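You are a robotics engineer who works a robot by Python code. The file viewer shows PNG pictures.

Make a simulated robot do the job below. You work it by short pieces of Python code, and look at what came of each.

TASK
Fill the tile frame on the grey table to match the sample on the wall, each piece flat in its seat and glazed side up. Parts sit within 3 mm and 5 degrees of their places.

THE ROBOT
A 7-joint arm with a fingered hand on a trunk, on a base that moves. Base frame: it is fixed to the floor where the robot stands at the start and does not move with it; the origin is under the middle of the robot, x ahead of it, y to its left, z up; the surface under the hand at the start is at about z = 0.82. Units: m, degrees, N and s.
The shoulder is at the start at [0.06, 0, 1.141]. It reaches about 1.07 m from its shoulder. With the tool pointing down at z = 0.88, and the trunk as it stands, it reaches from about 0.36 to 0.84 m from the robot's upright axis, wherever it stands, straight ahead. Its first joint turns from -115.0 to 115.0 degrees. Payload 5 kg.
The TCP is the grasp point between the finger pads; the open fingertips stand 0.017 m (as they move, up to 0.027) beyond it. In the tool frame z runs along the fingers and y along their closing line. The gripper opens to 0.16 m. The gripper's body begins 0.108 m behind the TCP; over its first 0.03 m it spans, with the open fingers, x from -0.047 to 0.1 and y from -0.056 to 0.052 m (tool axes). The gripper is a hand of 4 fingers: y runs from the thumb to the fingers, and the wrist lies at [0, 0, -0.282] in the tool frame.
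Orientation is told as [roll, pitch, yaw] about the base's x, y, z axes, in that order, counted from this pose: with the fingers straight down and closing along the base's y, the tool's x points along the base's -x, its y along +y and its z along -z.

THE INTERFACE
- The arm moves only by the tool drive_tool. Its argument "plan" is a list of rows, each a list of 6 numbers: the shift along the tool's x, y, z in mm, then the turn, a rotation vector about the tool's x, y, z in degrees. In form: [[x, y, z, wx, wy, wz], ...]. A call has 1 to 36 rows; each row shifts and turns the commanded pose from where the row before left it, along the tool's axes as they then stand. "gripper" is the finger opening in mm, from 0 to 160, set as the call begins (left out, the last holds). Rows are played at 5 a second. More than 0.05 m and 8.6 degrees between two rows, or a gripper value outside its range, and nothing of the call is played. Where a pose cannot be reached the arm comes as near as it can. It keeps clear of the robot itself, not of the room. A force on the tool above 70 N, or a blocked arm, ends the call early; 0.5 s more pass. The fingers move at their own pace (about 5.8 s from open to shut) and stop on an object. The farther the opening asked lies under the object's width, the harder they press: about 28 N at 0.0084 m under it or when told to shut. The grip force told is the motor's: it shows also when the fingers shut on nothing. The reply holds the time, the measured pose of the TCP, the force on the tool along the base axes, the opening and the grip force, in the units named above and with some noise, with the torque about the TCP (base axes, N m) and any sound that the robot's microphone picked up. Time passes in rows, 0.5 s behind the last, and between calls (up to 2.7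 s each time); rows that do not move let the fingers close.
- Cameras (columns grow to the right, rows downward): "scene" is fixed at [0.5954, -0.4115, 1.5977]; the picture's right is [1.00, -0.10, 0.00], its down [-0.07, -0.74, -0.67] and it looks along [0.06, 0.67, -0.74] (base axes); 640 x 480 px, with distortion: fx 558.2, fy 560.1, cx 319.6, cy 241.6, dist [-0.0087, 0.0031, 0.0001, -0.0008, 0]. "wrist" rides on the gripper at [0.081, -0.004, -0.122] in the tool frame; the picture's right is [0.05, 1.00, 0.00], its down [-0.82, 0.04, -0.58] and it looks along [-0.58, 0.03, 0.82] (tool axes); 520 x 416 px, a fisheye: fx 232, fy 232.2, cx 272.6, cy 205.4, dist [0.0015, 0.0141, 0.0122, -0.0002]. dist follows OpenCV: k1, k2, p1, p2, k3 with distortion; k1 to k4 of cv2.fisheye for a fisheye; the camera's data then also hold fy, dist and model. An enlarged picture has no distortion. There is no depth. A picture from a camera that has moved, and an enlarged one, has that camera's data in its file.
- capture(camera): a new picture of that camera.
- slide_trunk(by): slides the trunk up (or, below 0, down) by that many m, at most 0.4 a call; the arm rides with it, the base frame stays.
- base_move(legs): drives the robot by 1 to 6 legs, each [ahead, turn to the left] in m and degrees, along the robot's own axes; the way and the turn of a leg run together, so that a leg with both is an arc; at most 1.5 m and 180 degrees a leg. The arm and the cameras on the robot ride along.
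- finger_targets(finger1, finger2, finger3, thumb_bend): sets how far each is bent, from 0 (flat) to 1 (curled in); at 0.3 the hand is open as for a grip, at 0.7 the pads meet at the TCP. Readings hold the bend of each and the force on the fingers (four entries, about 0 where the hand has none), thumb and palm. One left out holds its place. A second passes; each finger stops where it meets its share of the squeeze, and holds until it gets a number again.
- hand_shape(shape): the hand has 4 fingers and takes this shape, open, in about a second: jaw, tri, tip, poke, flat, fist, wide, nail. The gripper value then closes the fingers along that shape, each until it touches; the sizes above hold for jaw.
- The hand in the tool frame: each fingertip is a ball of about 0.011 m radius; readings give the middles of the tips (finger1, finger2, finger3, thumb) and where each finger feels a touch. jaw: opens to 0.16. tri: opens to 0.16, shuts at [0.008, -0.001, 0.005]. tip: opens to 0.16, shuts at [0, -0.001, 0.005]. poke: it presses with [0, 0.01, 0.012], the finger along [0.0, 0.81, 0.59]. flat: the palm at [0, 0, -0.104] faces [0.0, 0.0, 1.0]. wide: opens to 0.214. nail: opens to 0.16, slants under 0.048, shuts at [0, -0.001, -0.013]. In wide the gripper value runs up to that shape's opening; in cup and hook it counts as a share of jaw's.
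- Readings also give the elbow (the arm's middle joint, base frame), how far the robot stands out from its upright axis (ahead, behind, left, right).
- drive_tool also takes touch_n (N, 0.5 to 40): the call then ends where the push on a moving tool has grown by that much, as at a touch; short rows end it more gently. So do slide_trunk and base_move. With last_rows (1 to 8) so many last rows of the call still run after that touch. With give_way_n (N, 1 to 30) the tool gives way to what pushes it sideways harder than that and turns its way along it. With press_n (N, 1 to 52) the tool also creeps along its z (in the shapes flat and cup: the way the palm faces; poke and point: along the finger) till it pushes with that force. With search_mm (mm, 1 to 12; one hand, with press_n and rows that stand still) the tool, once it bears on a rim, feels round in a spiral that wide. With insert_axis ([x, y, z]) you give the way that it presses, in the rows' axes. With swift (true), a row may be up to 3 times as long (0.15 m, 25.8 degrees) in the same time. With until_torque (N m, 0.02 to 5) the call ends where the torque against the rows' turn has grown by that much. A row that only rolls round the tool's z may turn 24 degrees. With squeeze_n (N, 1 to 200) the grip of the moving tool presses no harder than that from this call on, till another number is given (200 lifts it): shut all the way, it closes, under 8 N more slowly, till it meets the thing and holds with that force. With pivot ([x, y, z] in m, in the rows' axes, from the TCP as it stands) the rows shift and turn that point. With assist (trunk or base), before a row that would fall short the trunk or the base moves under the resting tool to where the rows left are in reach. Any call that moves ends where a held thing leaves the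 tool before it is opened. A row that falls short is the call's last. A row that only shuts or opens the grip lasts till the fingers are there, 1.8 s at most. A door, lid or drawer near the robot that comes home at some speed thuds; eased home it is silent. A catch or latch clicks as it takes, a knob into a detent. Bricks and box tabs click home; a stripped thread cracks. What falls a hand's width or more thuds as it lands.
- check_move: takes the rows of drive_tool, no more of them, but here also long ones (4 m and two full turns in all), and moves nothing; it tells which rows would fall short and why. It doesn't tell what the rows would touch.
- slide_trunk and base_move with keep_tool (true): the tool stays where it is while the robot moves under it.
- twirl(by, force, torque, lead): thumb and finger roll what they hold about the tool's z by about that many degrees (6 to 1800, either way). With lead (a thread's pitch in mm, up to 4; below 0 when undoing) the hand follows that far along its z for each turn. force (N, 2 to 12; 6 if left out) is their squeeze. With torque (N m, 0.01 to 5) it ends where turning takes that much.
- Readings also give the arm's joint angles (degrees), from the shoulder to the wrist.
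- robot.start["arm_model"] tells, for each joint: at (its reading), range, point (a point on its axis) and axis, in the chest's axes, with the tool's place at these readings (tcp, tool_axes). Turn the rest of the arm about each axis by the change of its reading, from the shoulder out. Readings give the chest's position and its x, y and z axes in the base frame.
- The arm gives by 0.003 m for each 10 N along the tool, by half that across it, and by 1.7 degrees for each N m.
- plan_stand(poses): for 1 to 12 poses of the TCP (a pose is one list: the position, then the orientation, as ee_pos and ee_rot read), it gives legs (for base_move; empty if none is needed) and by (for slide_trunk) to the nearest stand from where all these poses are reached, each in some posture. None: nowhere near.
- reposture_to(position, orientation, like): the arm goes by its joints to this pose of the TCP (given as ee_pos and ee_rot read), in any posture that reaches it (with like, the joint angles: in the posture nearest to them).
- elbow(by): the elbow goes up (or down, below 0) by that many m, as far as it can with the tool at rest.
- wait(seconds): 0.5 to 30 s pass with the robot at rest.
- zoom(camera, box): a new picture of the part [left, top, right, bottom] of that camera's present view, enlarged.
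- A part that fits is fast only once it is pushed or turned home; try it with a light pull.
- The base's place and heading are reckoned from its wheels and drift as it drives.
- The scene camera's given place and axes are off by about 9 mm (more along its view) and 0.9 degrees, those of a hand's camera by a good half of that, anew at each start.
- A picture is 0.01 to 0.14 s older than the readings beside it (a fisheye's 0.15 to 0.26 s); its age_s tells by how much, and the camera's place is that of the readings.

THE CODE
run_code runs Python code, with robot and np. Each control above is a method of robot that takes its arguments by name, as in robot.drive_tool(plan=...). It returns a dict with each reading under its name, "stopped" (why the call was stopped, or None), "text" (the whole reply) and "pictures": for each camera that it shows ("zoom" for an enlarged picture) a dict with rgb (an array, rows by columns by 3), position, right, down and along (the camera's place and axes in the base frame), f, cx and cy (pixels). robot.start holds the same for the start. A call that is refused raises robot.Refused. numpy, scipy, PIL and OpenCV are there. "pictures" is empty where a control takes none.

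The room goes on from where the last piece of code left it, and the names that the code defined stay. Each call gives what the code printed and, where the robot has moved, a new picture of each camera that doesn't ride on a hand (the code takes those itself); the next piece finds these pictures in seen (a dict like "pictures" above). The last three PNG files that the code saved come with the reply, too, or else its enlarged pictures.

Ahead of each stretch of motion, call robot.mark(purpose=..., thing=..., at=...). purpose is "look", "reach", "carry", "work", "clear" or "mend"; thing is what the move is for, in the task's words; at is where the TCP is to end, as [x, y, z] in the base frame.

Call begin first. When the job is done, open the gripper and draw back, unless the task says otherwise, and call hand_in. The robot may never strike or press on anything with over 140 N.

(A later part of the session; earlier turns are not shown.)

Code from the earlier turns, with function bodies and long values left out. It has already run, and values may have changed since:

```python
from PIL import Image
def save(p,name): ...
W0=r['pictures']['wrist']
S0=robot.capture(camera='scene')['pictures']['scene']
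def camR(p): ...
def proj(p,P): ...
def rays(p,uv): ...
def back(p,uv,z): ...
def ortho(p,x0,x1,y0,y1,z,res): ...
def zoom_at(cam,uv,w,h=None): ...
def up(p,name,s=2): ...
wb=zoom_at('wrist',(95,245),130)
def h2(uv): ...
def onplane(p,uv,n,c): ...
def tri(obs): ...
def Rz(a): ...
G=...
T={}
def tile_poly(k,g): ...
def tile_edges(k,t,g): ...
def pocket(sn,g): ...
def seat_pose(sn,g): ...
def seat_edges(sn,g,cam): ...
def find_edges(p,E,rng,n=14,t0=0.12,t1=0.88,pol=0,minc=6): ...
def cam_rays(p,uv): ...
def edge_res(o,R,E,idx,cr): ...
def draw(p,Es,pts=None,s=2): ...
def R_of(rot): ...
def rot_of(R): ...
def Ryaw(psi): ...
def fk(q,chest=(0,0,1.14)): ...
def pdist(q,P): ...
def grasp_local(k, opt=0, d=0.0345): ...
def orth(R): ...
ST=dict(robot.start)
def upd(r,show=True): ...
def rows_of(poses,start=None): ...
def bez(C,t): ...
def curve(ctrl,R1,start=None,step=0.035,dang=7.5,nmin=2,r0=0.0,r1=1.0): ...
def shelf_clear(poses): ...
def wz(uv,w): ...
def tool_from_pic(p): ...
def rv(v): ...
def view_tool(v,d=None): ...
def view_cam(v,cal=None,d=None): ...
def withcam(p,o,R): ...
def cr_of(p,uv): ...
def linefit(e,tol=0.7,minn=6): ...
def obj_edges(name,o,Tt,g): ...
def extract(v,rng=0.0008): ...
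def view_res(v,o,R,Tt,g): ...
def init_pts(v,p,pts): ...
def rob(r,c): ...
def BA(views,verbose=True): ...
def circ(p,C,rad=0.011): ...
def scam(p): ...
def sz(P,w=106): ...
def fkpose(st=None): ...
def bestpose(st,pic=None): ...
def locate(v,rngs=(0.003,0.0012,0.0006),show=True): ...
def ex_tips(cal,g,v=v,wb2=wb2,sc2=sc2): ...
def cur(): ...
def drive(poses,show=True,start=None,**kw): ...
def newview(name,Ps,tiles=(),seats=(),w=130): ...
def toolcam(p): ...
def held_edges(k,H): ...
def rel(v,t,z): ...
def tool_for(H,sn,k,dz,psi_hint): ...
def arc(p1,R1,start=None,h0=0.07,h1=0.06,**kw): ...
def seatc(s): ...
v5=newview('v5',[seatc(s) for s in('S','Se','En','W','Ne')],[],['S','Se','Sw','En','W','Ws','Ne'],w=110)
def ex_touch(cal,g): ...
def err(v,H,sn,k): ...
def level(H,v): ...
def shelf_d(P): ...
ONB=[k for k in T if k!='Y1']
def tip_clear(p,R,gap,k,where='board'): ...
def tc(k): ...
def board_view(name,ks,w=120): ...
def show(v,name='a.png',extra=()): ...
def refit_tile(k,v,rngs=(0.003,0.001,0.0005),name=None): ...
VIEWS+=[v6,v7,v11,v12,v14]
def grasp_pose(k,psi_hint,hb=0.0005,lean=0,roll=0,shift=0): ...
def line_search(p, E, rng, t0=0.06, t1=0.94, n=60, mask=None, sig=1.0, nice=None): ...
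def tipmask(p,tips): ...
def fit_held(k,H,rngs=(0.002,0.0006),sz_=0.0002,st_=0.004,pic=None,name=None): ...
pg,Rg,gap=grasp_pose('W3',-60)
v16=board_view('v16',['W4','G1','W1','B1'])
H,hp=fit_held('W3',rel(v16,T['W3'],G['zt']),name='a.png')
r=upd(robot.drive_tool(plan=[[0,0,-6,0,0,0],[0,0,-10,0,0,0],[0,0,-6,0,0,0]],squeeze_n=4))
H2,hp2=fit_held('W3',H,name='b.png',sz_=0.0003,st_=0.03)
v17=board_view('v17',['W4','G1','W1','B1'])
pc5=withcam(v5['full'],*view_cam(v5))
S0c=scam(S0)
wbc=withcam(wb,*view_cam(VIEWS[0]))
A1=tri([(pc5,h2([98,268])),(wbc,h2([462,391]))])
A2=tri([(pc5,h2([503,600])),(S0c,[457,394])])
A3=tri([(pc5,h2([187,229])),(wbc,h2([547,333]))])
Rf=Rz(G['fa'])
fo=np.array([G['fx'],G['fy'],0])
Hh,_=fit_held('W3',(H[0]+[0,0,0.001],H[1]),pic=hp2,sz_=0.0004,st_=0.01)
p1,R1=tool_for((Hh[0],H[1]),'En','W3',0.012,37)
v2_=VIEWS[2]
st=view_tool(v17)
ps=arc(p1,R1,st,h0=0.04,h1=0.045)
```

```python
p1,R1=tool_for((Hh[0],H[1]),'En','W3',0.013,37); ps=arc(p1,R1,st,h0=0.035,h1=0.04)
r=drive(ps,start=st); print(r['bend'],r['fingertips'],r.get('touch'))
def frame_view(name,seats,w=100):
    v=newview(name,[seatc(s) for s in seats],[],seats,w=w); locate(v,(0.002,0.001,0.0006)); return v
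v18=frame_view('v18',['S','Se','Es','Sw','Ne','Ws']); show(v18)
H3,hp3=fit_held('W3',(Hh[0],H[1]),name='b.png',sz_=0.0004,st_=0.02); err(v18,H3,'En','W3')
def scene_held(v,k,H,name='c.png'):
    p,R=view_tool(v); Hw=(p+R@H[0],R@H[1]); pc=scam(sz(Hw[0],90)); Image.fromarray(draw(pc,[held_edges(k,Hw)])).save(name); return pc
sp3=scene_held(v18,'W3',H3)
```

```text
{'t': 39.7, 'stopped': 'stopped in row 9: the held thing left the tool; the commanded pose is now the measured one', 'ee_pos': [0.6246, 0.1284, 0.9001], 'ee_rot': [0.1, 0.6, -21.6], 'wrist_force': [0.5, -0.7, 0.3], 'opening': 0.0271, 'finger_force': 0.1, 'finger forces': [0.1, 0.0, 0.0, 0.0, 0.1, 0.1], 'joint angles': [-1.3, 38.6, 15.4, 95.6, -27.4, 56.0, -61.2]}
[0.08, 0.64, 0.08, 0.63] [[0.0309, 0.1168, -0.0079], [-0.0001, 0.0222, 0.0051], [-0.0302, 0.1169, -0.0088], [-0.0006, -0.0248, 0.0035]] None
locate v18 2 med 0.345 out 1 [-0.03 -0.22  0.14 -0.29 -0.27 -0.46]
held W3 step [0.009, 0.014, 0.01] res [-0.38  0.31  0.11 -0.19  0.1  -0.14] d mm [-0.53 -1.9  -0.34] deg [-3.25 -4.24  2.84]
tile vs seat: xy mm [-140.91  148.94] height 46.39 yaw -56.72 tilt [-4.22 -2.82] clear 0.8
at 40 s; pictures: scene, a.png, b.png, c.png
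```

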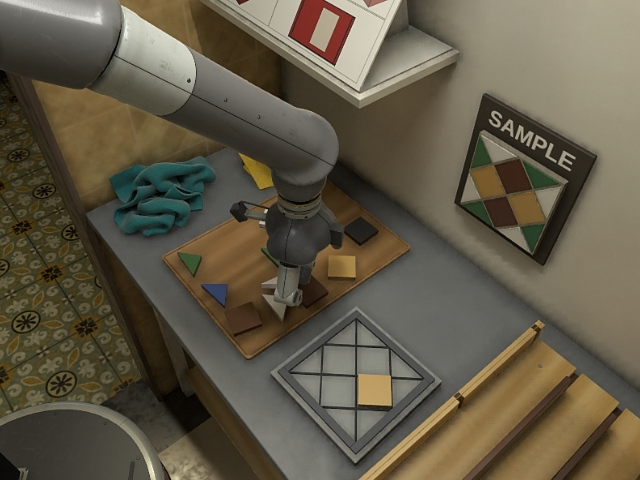

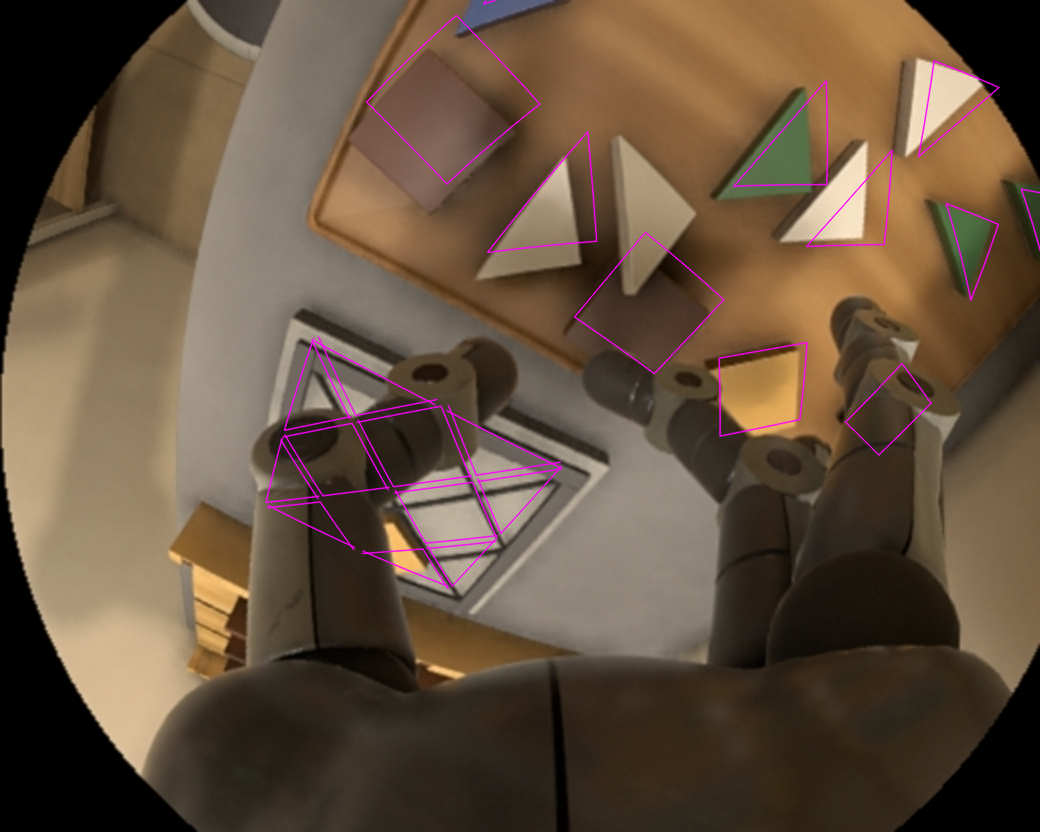

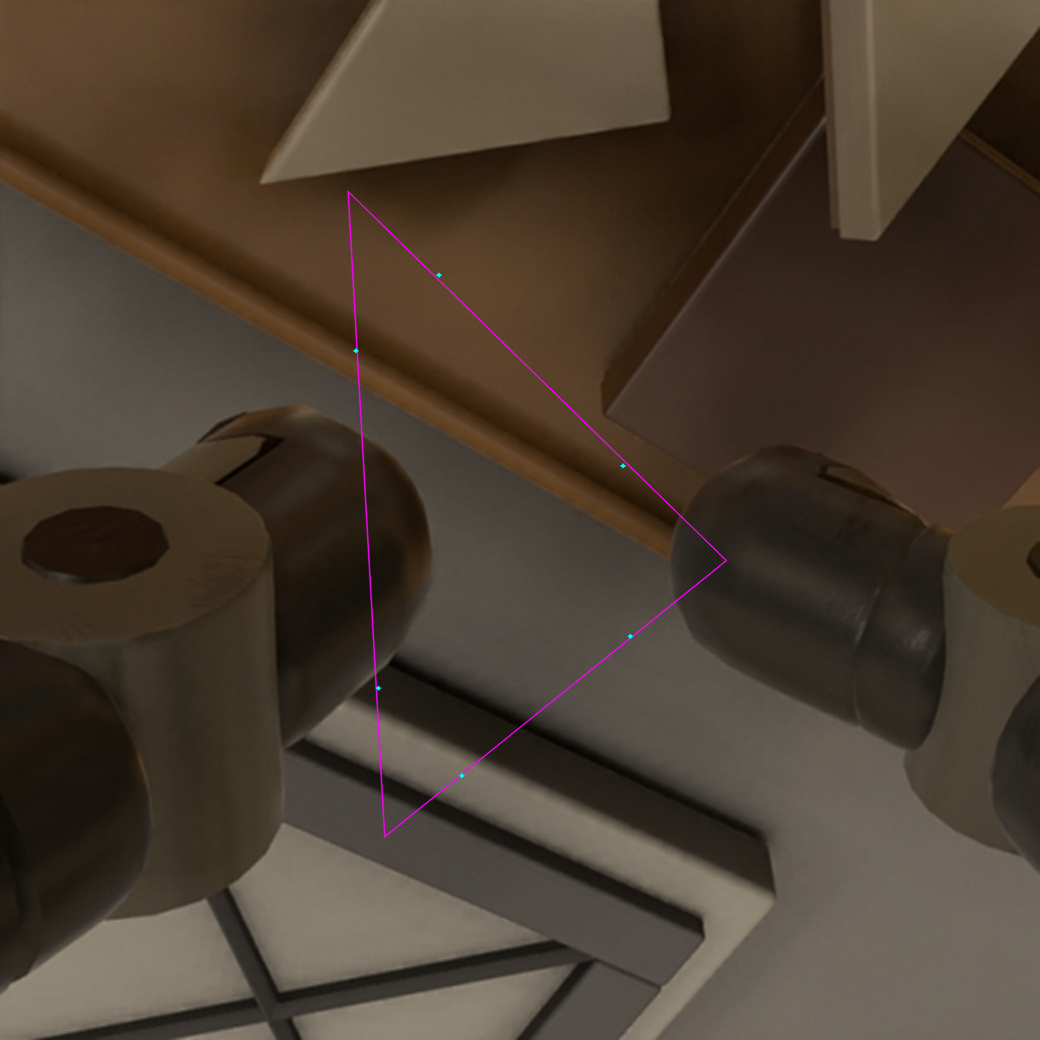

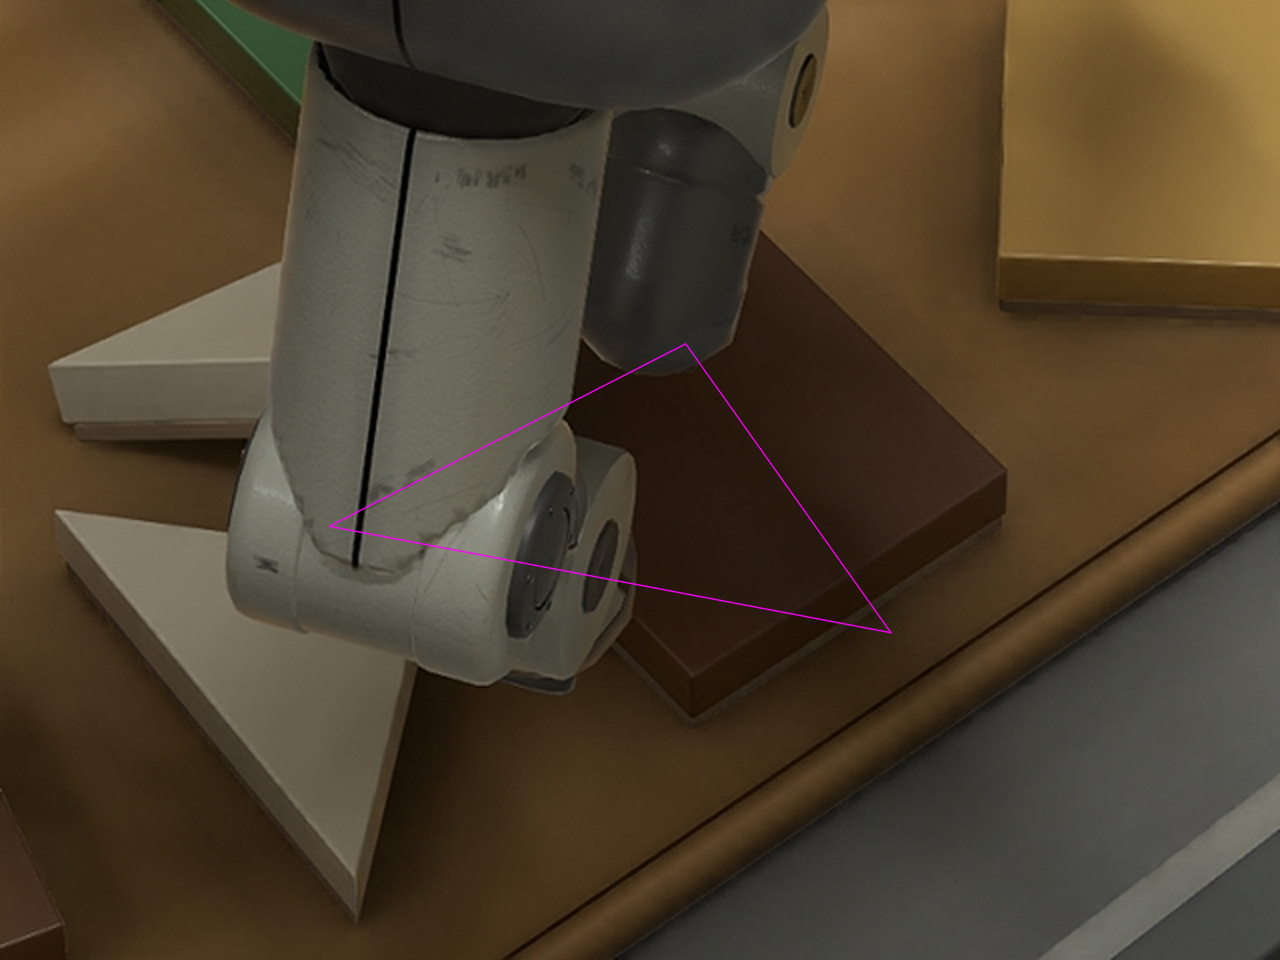

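```python
ONB.append('W3')
pg,Rg,gap=grasp_pose('G1',-60)
robot.mark(purpose='reach',thing='green triangle tile',at=pg.tolist())
r=upd(robot.hand_shape(shape='nail')); print(r['bend'],r['fingertips'])
r=drive(curve([cur()[0]+[0,0,0.01],pg+[0,0,0.06],pg+[0,0,0.02]],Rg,nmin=20),gripper=38,squeeze_n=200); print(r['text'])
v19=board_view('v19',['G1','BL','W1','B1']); show(v19)
tz=wz(proj(toolcam(W0),[0,0,0])[0],130); pc=toolcam(tz); im=draw(pc,[circ(pc,np.array(c),rr) for c,rr in((ST['fingertips'][1],.011),(ST['fingertips'][3],.013))])
Image.fromarray((255*(im/255.)**0.6).astype(np.uint8)).save('b.png')
up(robot.zoom(camera='scene',box=[145,190,345,340])['pictures']['zoom'],'c.png')
```

```text
{'t': 40.6, 'stopped': None, 'ee_pos': [0.6224, 0.1285, 0.9018], 'ee_rot': [0.1, 0.6, -21.6], 'wrist_force': [-0.2, -0.2, 0.3], 'opening': 0.1596, 'finger_force': 0.1, 'finger forces': [0.0, 0.0, 0.1, 0.0, 0.0, 0.0], 'joint angles': [-1.2, 38.6, 15.4, 95.6, -27.4, 56.1, -61.3]}
[0.01, 0.31, 0.01, 0.32] [[0.0299, 0.1256, -0.0157], [0.0007, 0.0868, 0.0079], [-0.0296, 0.1249, -0.0149], [-0.0007, -0.0891, 0.0046]]
{'t': 45.1, 'stopped': None, 'ee_pos': [0.4352, 0.2538, 0.8629], 'ee_rot': [0.0, -0.1, -59.2], 'wrist_force': [-0.4, -0.3, -0.3], 'opening': 0.0384, 'finger_force': 0.0, 'finger forces': [0.0, 0.0, 0.0, 0.0, 0.0, 0.0], 'joint angles': [-26.8, 28.6, 8.5, 121.1, -17.4, 35.8, 1.3]}
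t: 45.1
ee_pos: [0.4352, 0.2538, 0.8629]
ee_rot: [0.0, -0.1, -59.2]
wrist_force: [-0.4, -0.3, -0.3]
wrist_torque: [0.01, 0.01, 0.02]
opening: 0.0384
finger_force: 0.0
shape: nail
bend: [0.01, 0.65, 0.01, 0.5]
finger forces: [0.0, 0.0, 0.0, 0.0, 0.0, 0.0]
fingertips: [[0.0299, 0.1256, -0.0157], [0.0004, 0.0297, -0.0122], [-0.0296, 0.1249, -0.0149], [0.0001, -0.0316, -0.0136]]
joint angles: [-26.8, 28.6, 8.5, 121.1, -17.4, 35.8, 1.3]
elbow: [0.2542, 0.1031, 1.4611]
joints allow a turn about the tool's z of: [270.0, -210.0]
trunk travel left (down, up): [-0.75, 0.24]
robot x, y, heading: [0.0015, 0.0028, 0.1]
stands out: [0.575, 0.302, 0.361, 0.345]
chest position: [-0.0005, -0.0009, 1.1406]
chest axes: [[1.0, 0.0, 0.0001], [0.0, 1.0, 0.0], [-0.0001, 0.0, 1.0]]
locate v19 24 med 0.041 out 2 [ 0.74  0.93  0.42 -0.24 -0.34 -1.01]
at 45 s; pictures: scene, a.png, b.png, c.png
```

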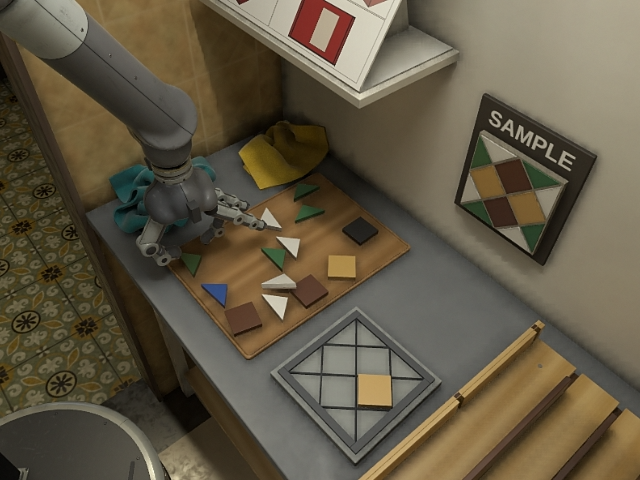

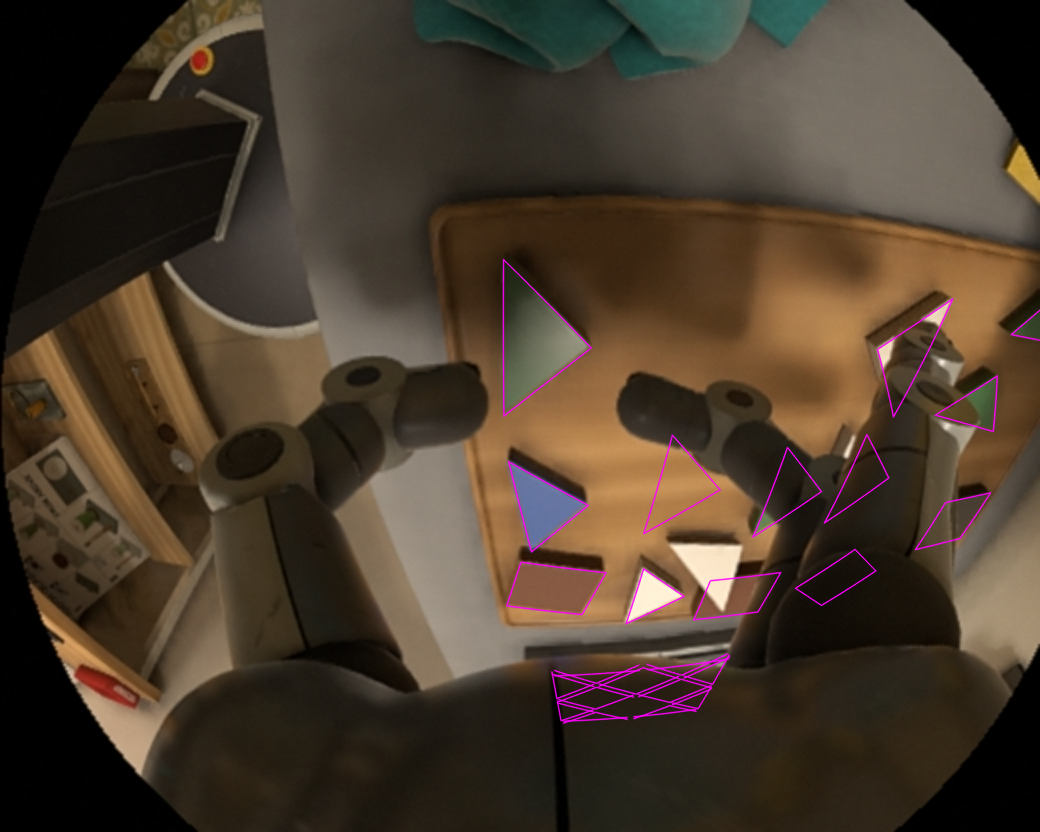

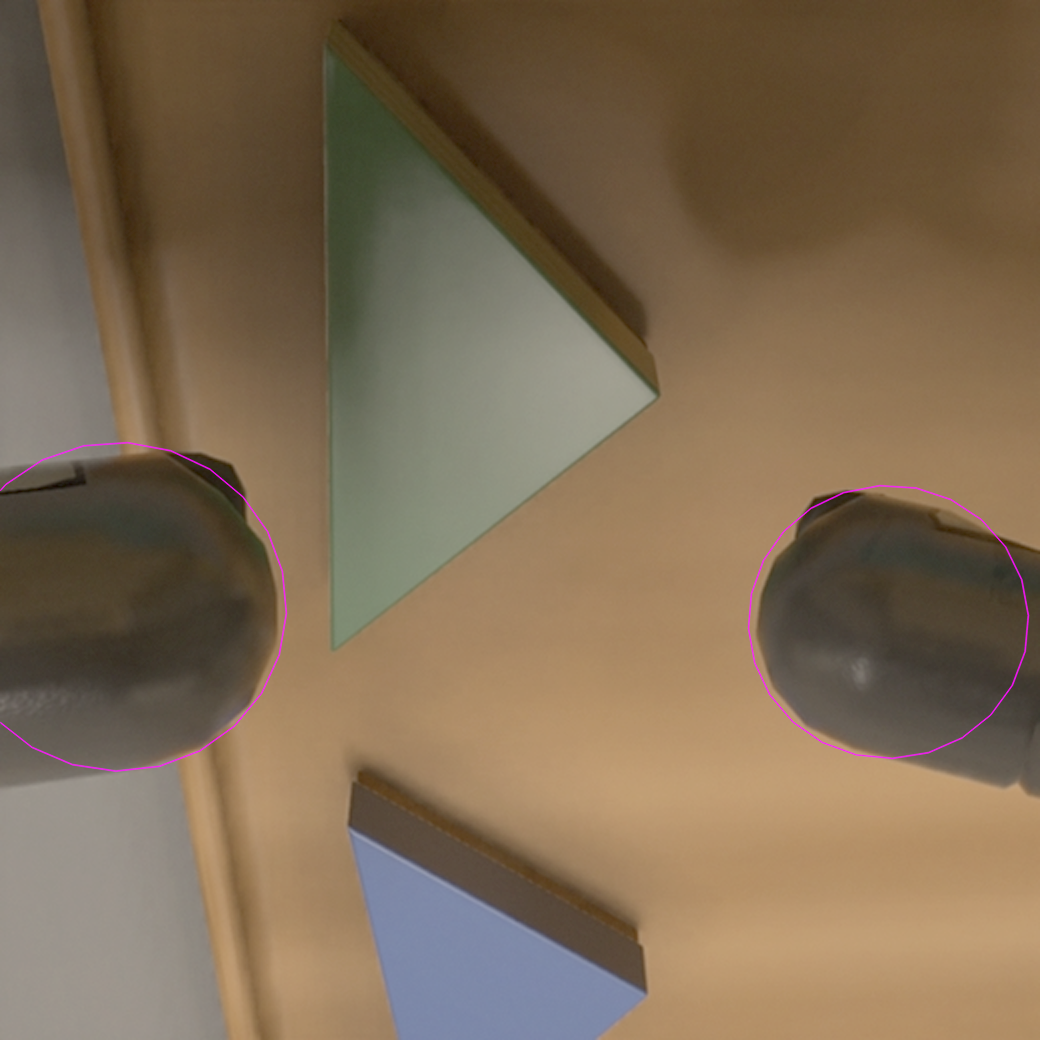

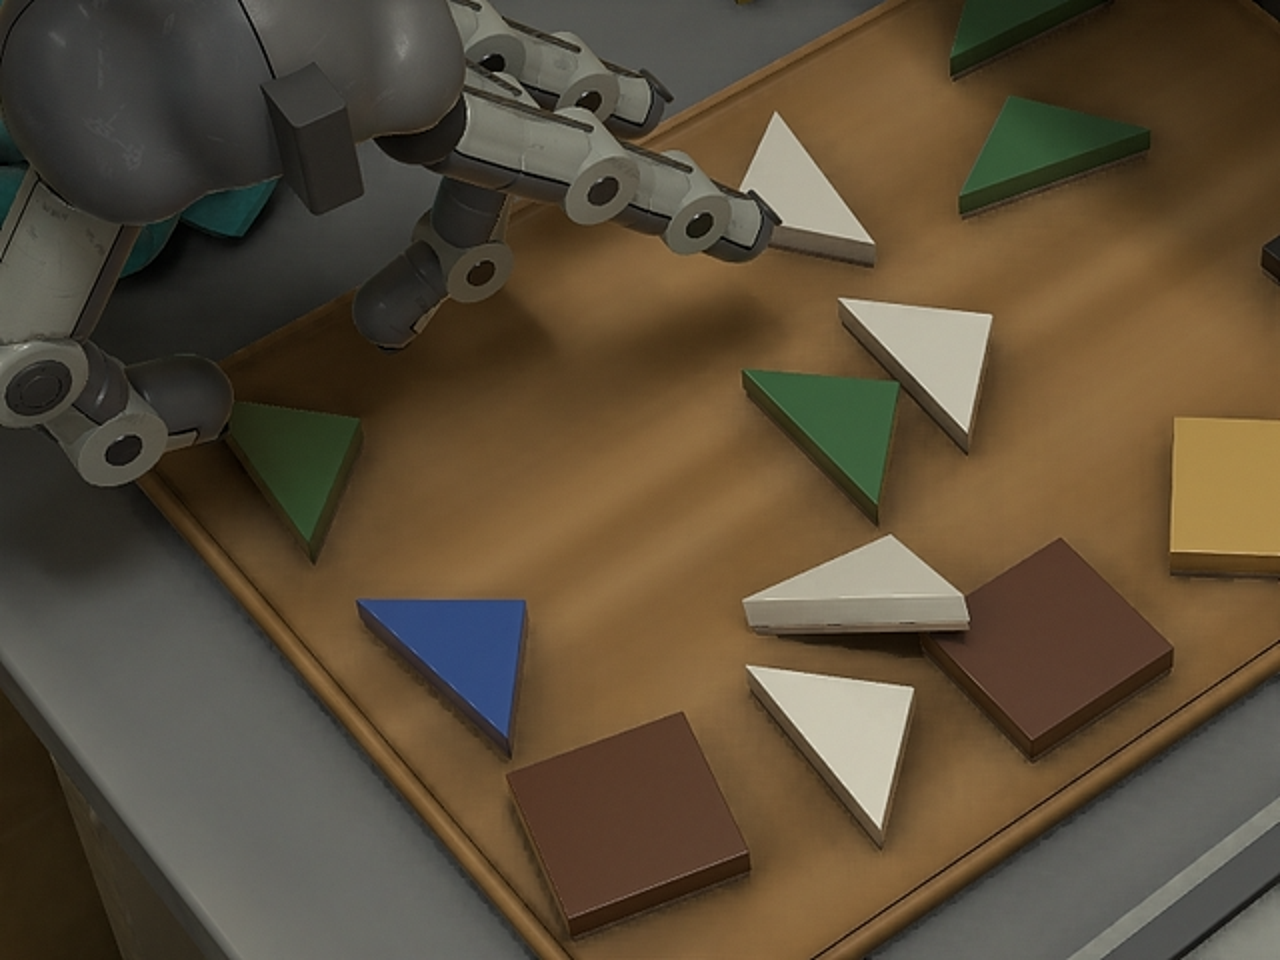

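```python
r=upd(robot.finger_targets(finger1=0,finger2=0.612,finger3=0,thumb_bend=0.612)); print(r['bend'],r['fingertips'])
v20=board_view('v20',['G1','BL','B1','W4']); show(v20)
pg,Rg,gap=grasp_pose('G1',-60,hb=0); p,R=view_tool(v20); print('off tool mm',(p-pg)@Rg*1000,rot_of(R),rot_of(Rg))
```

```text
{'t': 46.3, 'stopped': None, 'ee_pos': [0.4353, 0.2539, 0.863], 'ee_rot': [0.0, -0.1, -59.2], 'wrist_force': [-0.4, 0.3, 0.5], 'opening': 0.1338, 'finger_force': 0.0, 'finger forces': [0.1, 0.0, 0.1, 0.0, 0.0, 0.1], 'joint angles': [-26.8, 28.5, 8.5, 121.1, -17.4, 35.8, 1.3]}
[0.0, 0.7, 0.02, 0.61] [[0.0299, 0.1256, -0.0157], [0.0001, 0.0168, -0.0026], [-0.0297, 0.1234, -0.0128], [0.0003, -0.0199, -0.0059]]
locate v20 26 med 0.045 out 1 [-0.19  0.94 -0.24  1.21  0.8  -0.23]
off tool mm [  0.3824   1.718  -19.2177] [  0.0558  -0.0775 -59.1296] [  0.       0.     -59.2011]
at 46 s; pictures: scene, a.png
```

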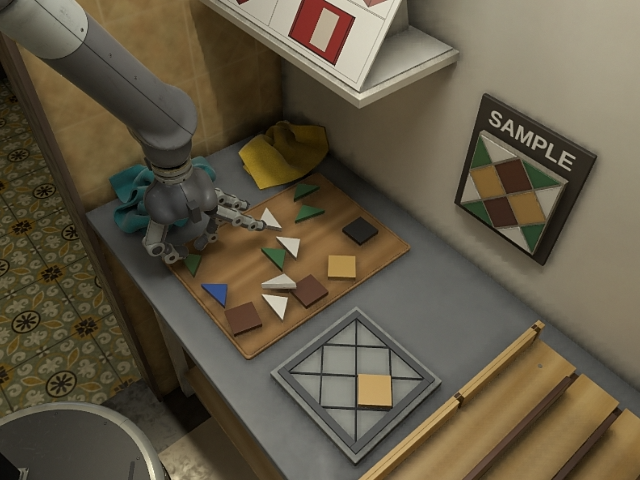

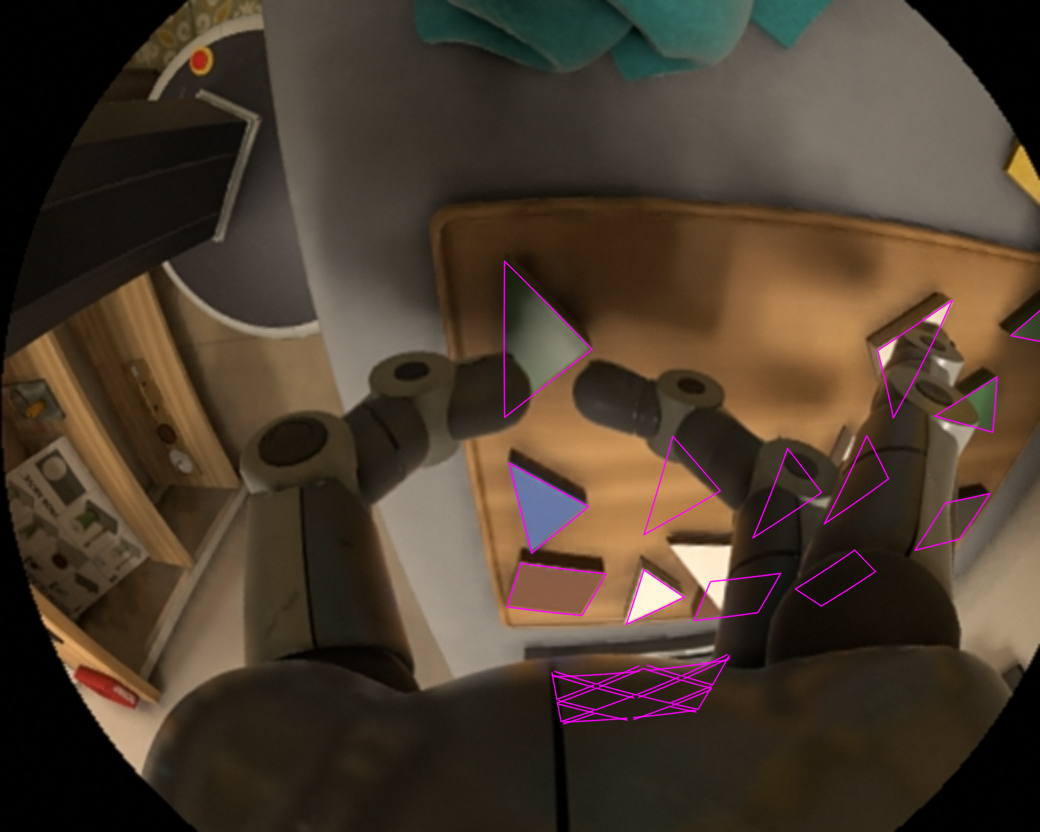

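```python
r=drive(curve([pg+[0,0,0.015]],Rg,view_tool(v20),nmin=3),start=view_tool(v20),squeeze_n=6); print(r['bend'],r['fingertips'])
v21=board_view('v21',['G1','BL','B1','W4']); show(v21); p,R=view_tool(v21); print('off tool mm',(p-pg)@Rg*1000)
```

```text
{'t': 47.4, 'stopped': None, 'ee_pos': [0.4327, 0.253, 0.8604], 'ee_rot': [0.0, -0.1, -59.2], 'wrist_force': [-0.1, 0.5, -1.1], 'opening': 0.1367, 'finger_force': 0.1, 'finger forces': [0.0, 0.0, 0.0, 0.0, 0.0, 0.0], 'joint angles': [-26.9, 28.8, 8.4, 121.3, -17.3, 35.2, 1.6]}
[0.0, 0.66, 0.0, 0.61] [[0.0299, 0.1256, -0.0157], [-0.0007, 0.0221, 0.0019], [-0.0298, 0.1276, -0.0174], [0.0003, -0.023, -0.0009]]
locate v21 24 med 0.047 out 0 [ 0.12  0.55 -0.41  1.27  1.48 -0.16]
off tool mm [  0.2848   0.2476 -15.8347]
at 47 s; pictures: scene, a.png
```

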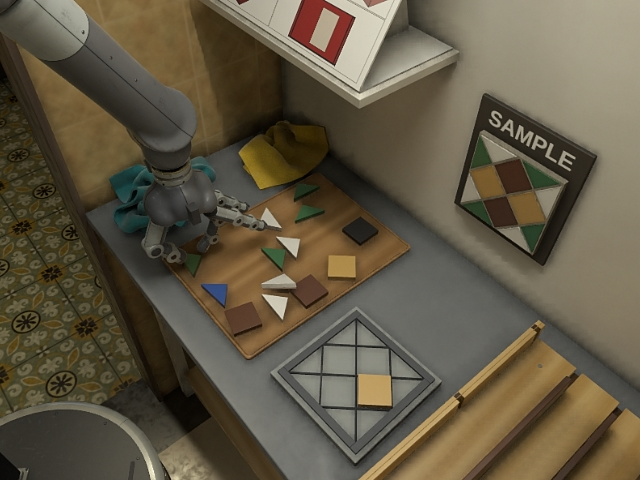

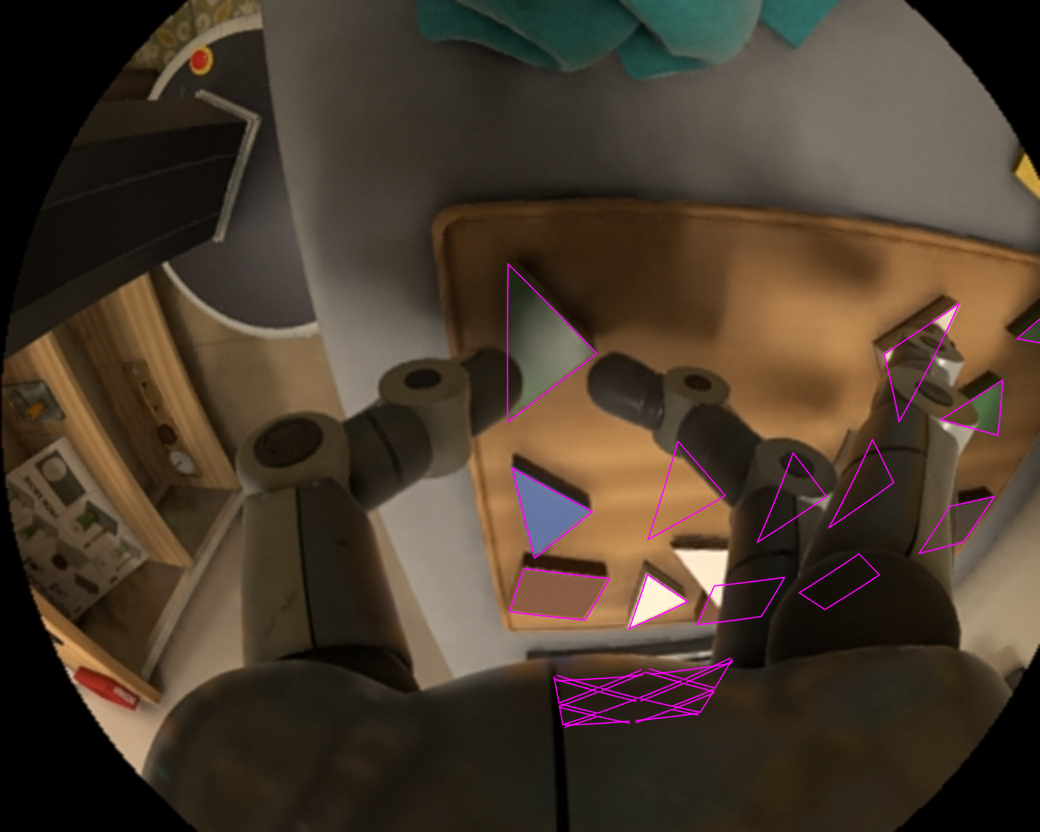

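```python
r=upd(robot.wait(seconds=1.3)); print(r['bend'],r['fingertips'])
ft=np.array(r['fingertips'])
if ft[1,1]-ft[3,1]>0.0575:
    r=drive([(pg+[0,0,z],Rg) for z in(0.011,0.006,0.003,0.0015,0.0005,-0.0004,-0.0012,-0.002)],start=view_tool(v21),touch_n=2); print(r['bend'],r['fingertips'],r.get('touch'))
v22=board_view('v22',['G1','BL','B1','W4']); show(v22); p,R=view_tool(v22); print('off tool mm',(p-pg)@Rg*1000)
```

```text
{'t': 48.7, 'stopped': None, 'ee_pos': [0.4329, 0.2532, 0.8605], 'ee_rot': [0.0, -0.1, -59.2], 'wrist_force': [-0.3, 0.4, -0.8], 'opening': 0.1447, 'finger_force': 0.0, 'finger forces': [0.1, 0.0, 0.0, 0.1, 0.0, 0.0], 'joint angles': [-26.9, 28.8, 8.5, 121.3, -17.3, 35.2, 1.6]}
[0.0, 0.62, 0.0, 0.61] [[0.0299, 0.1256, -0.0157], [-0.0003, 0.0268, 0.0047], [-0.0298, 0.1283, -0.0174], [-0.0002, -0.0298, 0.0038]]
locate v22 26 med 0.041 out 1 [ 0.43  0.16 -0.18  0.8   0.67 -0.99]
off tool mm [  0.424    0.3763 -16.1489]
at 49 s; pictures: scene, a.png
```

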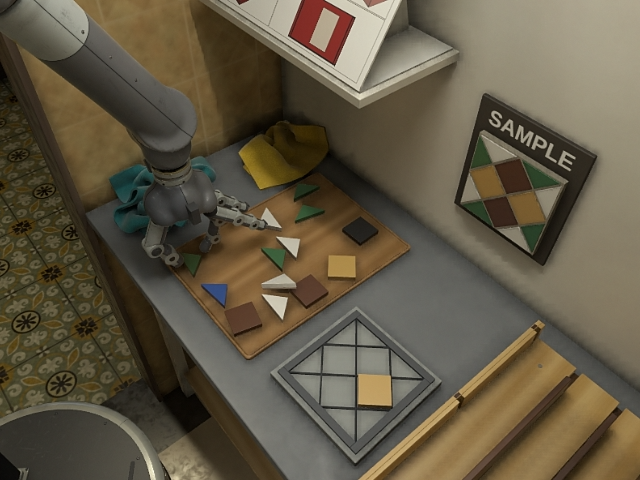

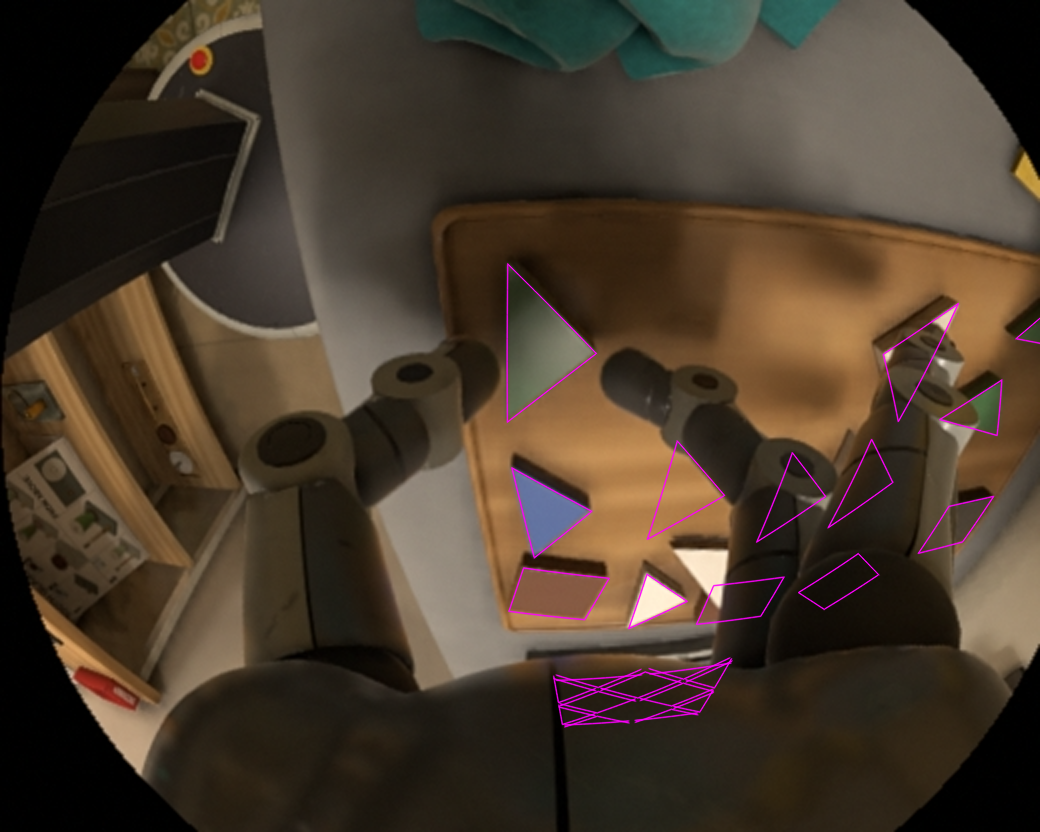

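```python
rows=rows_of([(pg+[0,0,z],Rg) for z in(0.014,0.011,0.006,0.003,0.0015,0.0005,-0.0004,-0.0012,-0.002)],view_tool(v22))+[[0,0,0.9,0,0,0]]
r=upd(robot.drive_tool(plan=rows,touch_n=2,last_rows=1)); print(r['bend'],r['fingertips'],r.get('touch'))
v23=board_view('v23',['G1','BL','B1','W4']); p,R=view_tool(v23); print('off tool mm',(p-pg)@Rg*1000)
H,hp=fit_held('G1',rel(v23,T['G1'],G['zt']),name='a.png'); print(H[0], held_edges('G1',H)[0,0])
```

```text
{'t': 51.3, 'stopped': None, 'ee_pos': [0.4328, 0.2539, 0.8452], 'ee_rot': [0.1, -0.1, -59.2], 'wrist_force': [2.8, 0.9, 0.1], 'opening': 0.1451, 'finger_force': 2.2, 'finger forces': [0.1, 0.1, 0.0, 0.1, 2.9, 0.0], 'joint angles': [-27.3, 30.7, 8.0, 121.4, -17.3, 32.9, 2.7]}
[0.0, 0.61, 0.0, 0.61] [[0.0299, 0.1256, -0.0157], [0.0011, 0.0291, 0.0061], [-0.0298, 0.1283, -0.0174], [-0.0002, -0.0298, 0.0038]] [None, None, None, [-0.0081, -0.0357, 0.016]]
locate v23 26 med 0.055 out 3 [ 0.33  1.14  0.57  0.57 -0.54  0.25]
off tool mm [ 0.7593  0.5572 -1.3583]
held G1 step [0.156, 0.129, 0.154] res [-0.13  0.15  0.09 -0.06  0.05 -0.01] d mm [-0.05  0.2   0.06] deg [-0.15 -0.06  0.06]
[-0.0005 -0.0034  0.0081] [-0.0006  0.0158  0.0082]
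at 51 s; pictures: scene, a.png
```

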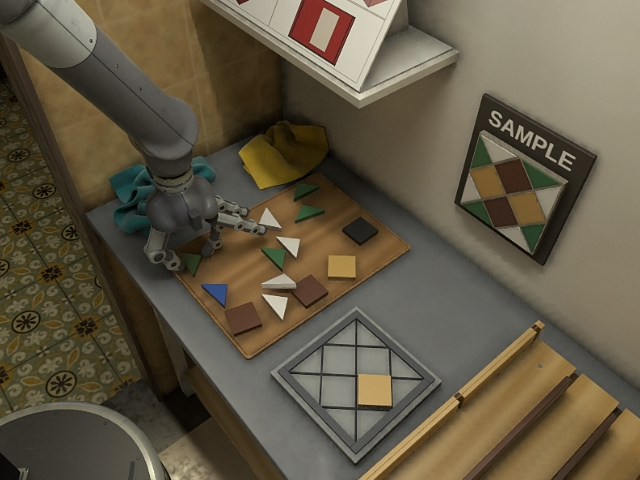

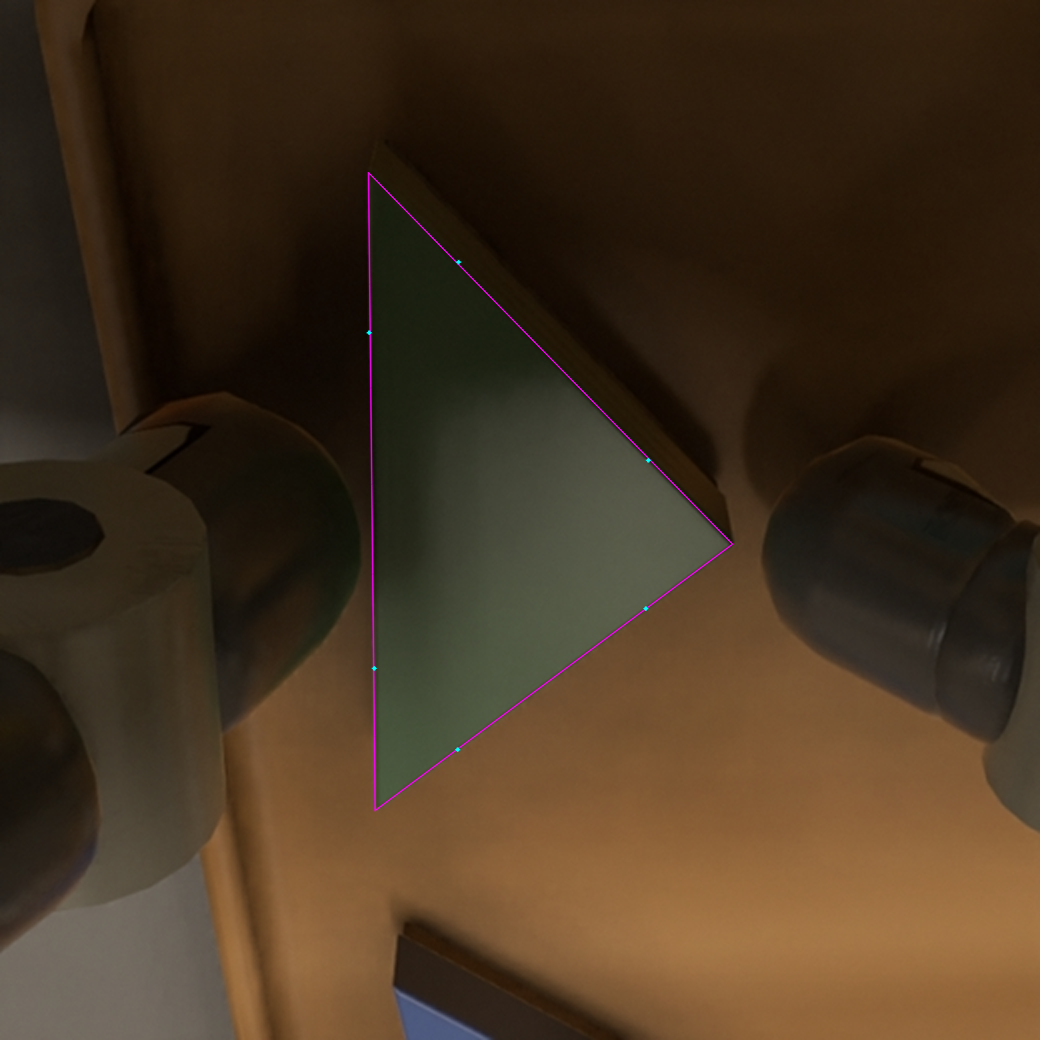

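```python
print(r['text'].splitlines()[-2:])
r=upd(robot.drive_tool(plan=[[-0.6,1.2,0.7,0,0,0],[0,0,0.7,0,0,0],[0]*6],press_n=3)); print(r['fingertips'],r.get('touch'))
r=upd(robot.finger_targets(finger2=0.7,thumb_bend=0.7)); print(r['bend'],r['fingertips'],r.get('touch'),r.get('mean force'))
v24=board_view('v24',['BL','B1','W4']); p,R=view_tool(v24); print('off tool mm',(p-pg)@Rg*1000)
H,hp=fit_held('G1',rel(v24,T['G1'],G['zt']),name='a.png'); print(H[0], held_edges('G1',H)[0,0])
```

```text
['chest position: [-0.0003, -0.0007, 1.1406]', 'chest axes: [[1.0, 0.0, -0.0001], [0.0, 1.0, -0.0002], [0.0001, 0.0002, 1.0]]']
{'t': 52.2, 'stopped': None, 'ee_pos': [0.4333, 0.2538, 0.8448], 'ee_rot': [-0.1, -0.1, -59.2], 'wrist_force': [0.1, 1.9, 3.8], 'opening': 0.1451, 'finger_force': 2.2, 'finger forces': [0.1, 0.0, 0.0, 0.1, 3.8, 0.0], 'joint angles': [-27.2, 30.8, 8.0, 121.1, -17.3, 33.2, 2.5]}
[[0.0299, 0.1256, -0.0157], [0.0011, 0.0291, 0.0061], [-0.0298, 0.1283, -0.0174], [-0.0002, -0.0298, 0.0038]] [None, None, None, [-0.003, -0.0352, 0.0167]]
{'t': 53.0, 'stopped': None, 'ee_pos': [0.4332, 0.2529, 0.8463], 'ee_rot': [-0.1, -0.1, -59.2], 'wrist_force': [-1.1, 0.1, 6.0], 'opening': 0.1437, 'finger_force': 3.7, 'finger forces': [0.0, 2.7, 0.0, 0.1, 3.7, 0.0], 'joint angles': [-27.1, 30.7, 8.1, 121.2, -17.3, 33.3, 2.5]}
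[0.0, 0.62, 0.0, 0.63] [[0.0299, 0.1256, -0.0157], [0.0, 0.0272, 0.0069], [-0.0298, 0.1283, -0.0174], [-0.0001, -0.0295, 0.0053]] [None, [0.0013, 0.0257, 0.0194], None, [0.0016, -0.0326, 0.0197]] [-0.36, 0.69, 5.44]
locate v24 20 med 0.047 out 0 [ 0.04  1.16 -0.31  0.28 -0.05  0.25]
off tool mm [ 0.4687  0.1501 -1.7192]
held G1 step [0.162, 0.113, 0.153] res [-0.13  0.15  0.09 -0.06  0.05 -0.02] d mm [0.01 0.35 0.06] deg [-0.16 -0.06  0.06]
[-0.0001 -0.0029  0.0085] [-0.0001  0.0163  0.0085]
at 53 s; pictures: scene, a.png
```

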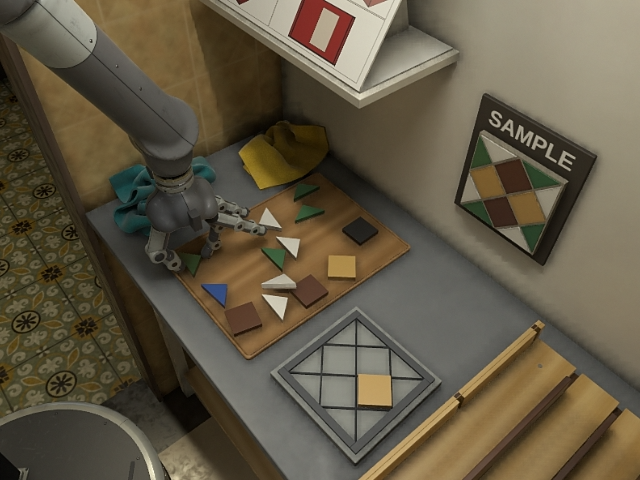

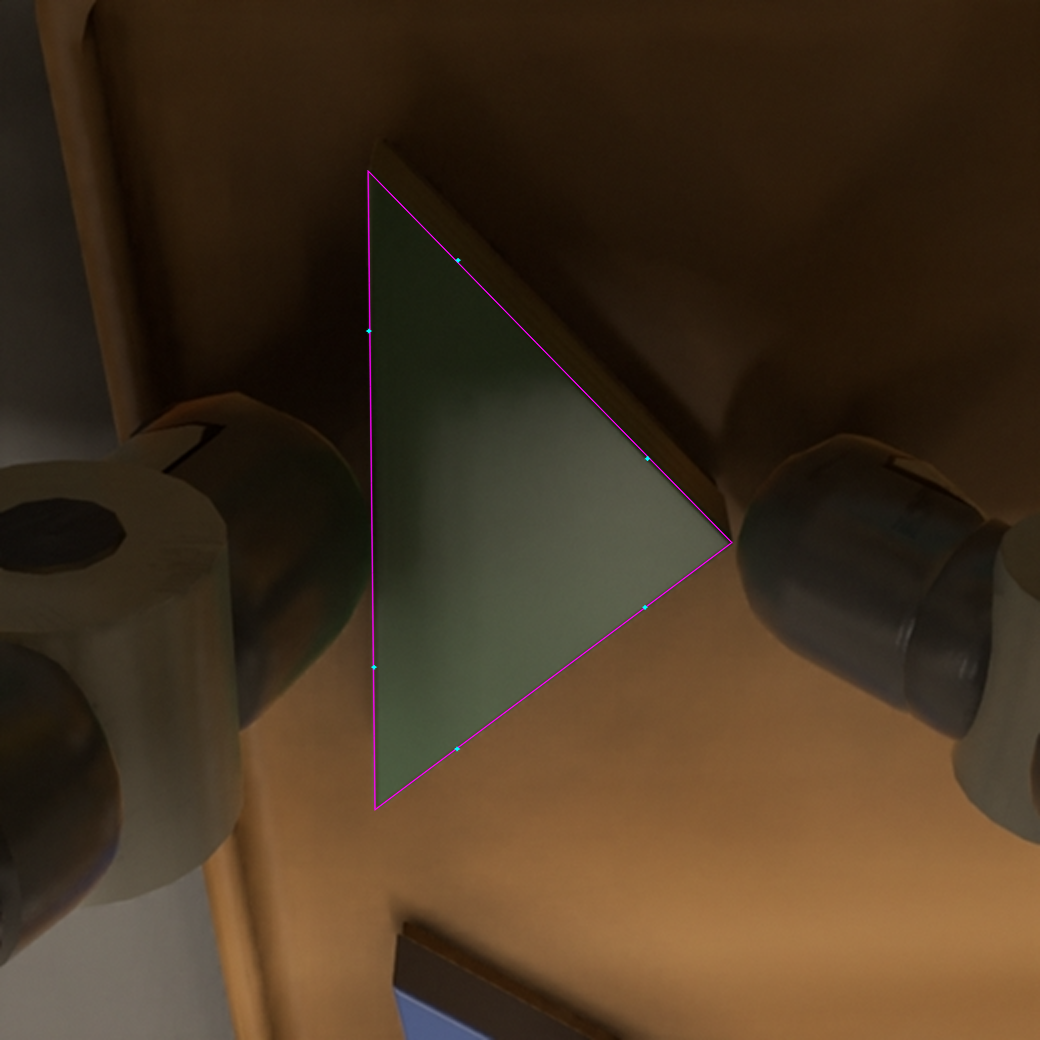

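```python
r=upd(robot.drive_tool(plan=[[0,0,-1.2,0,0,0],[0]*6,[0]*6])); print(r['bend'],r['fingertips'],r.get('touch'),r.get('mean force'))
v25=board_view('v25',['BL','B1','W4']); p,R=view_tool(v25); print('off tool mm',(p-pg)@Rg*1000)
H,hp=fit_held('G1',rel(v25,T['G1'],G['zt']),name='a.png'); print(H[0], held_edges('G1',H)[0,0])
```

```text
{'t': 53.8, 'stopped': None, 'ee_pos': [0.4329, 0.2528, 0.8464], 'ee_rot': [-0.1, -0.1, -59.2], 'wrist_force': [0.0, -0.4, 4.9], 'opening': 0.1434, 'finger_force': 2.5, 'finger forces': [0.0, 0.9, 0.1, 0.0, 4.2, 0.0], 'joint angles': [-27.2, 30.6, 8.0, 121.3, -17.3, 33.2, 2.5]}
[0.0, 0.62, 0.0, 0.63] [[0.0299, 0.1256, -0.0157], [-0.0003, 0.0266, 0.0086], [-0.0298, 0.1283, -0.0174], [-0.0001, -0.0295, 0.0053]] [None, [0.0015, 0.0224, 0.0157], None, [0.0018, -0.0321, 0.0194]] [-0.46, 0.23, 3.9]
locate v25 20 med 0.057 out 0 [-0.11  1.17 -0.44  0.77 -0.12 -0.43]
off tool mm [ 0.3873 -0.0863 -1.76  ]
held G1 step [0.154, 0.116, 0.152] res [-0.14  0.14  0.08 -0.07  0.03 -0.02] d mm [-0.06  0.32  0.02] deg [-0.12 -0.07  0.08]
[-0.     -0.0028  0.0086] [-0.      0.0164  0.0086]
at 54 s; pictures: scene, a.png
```

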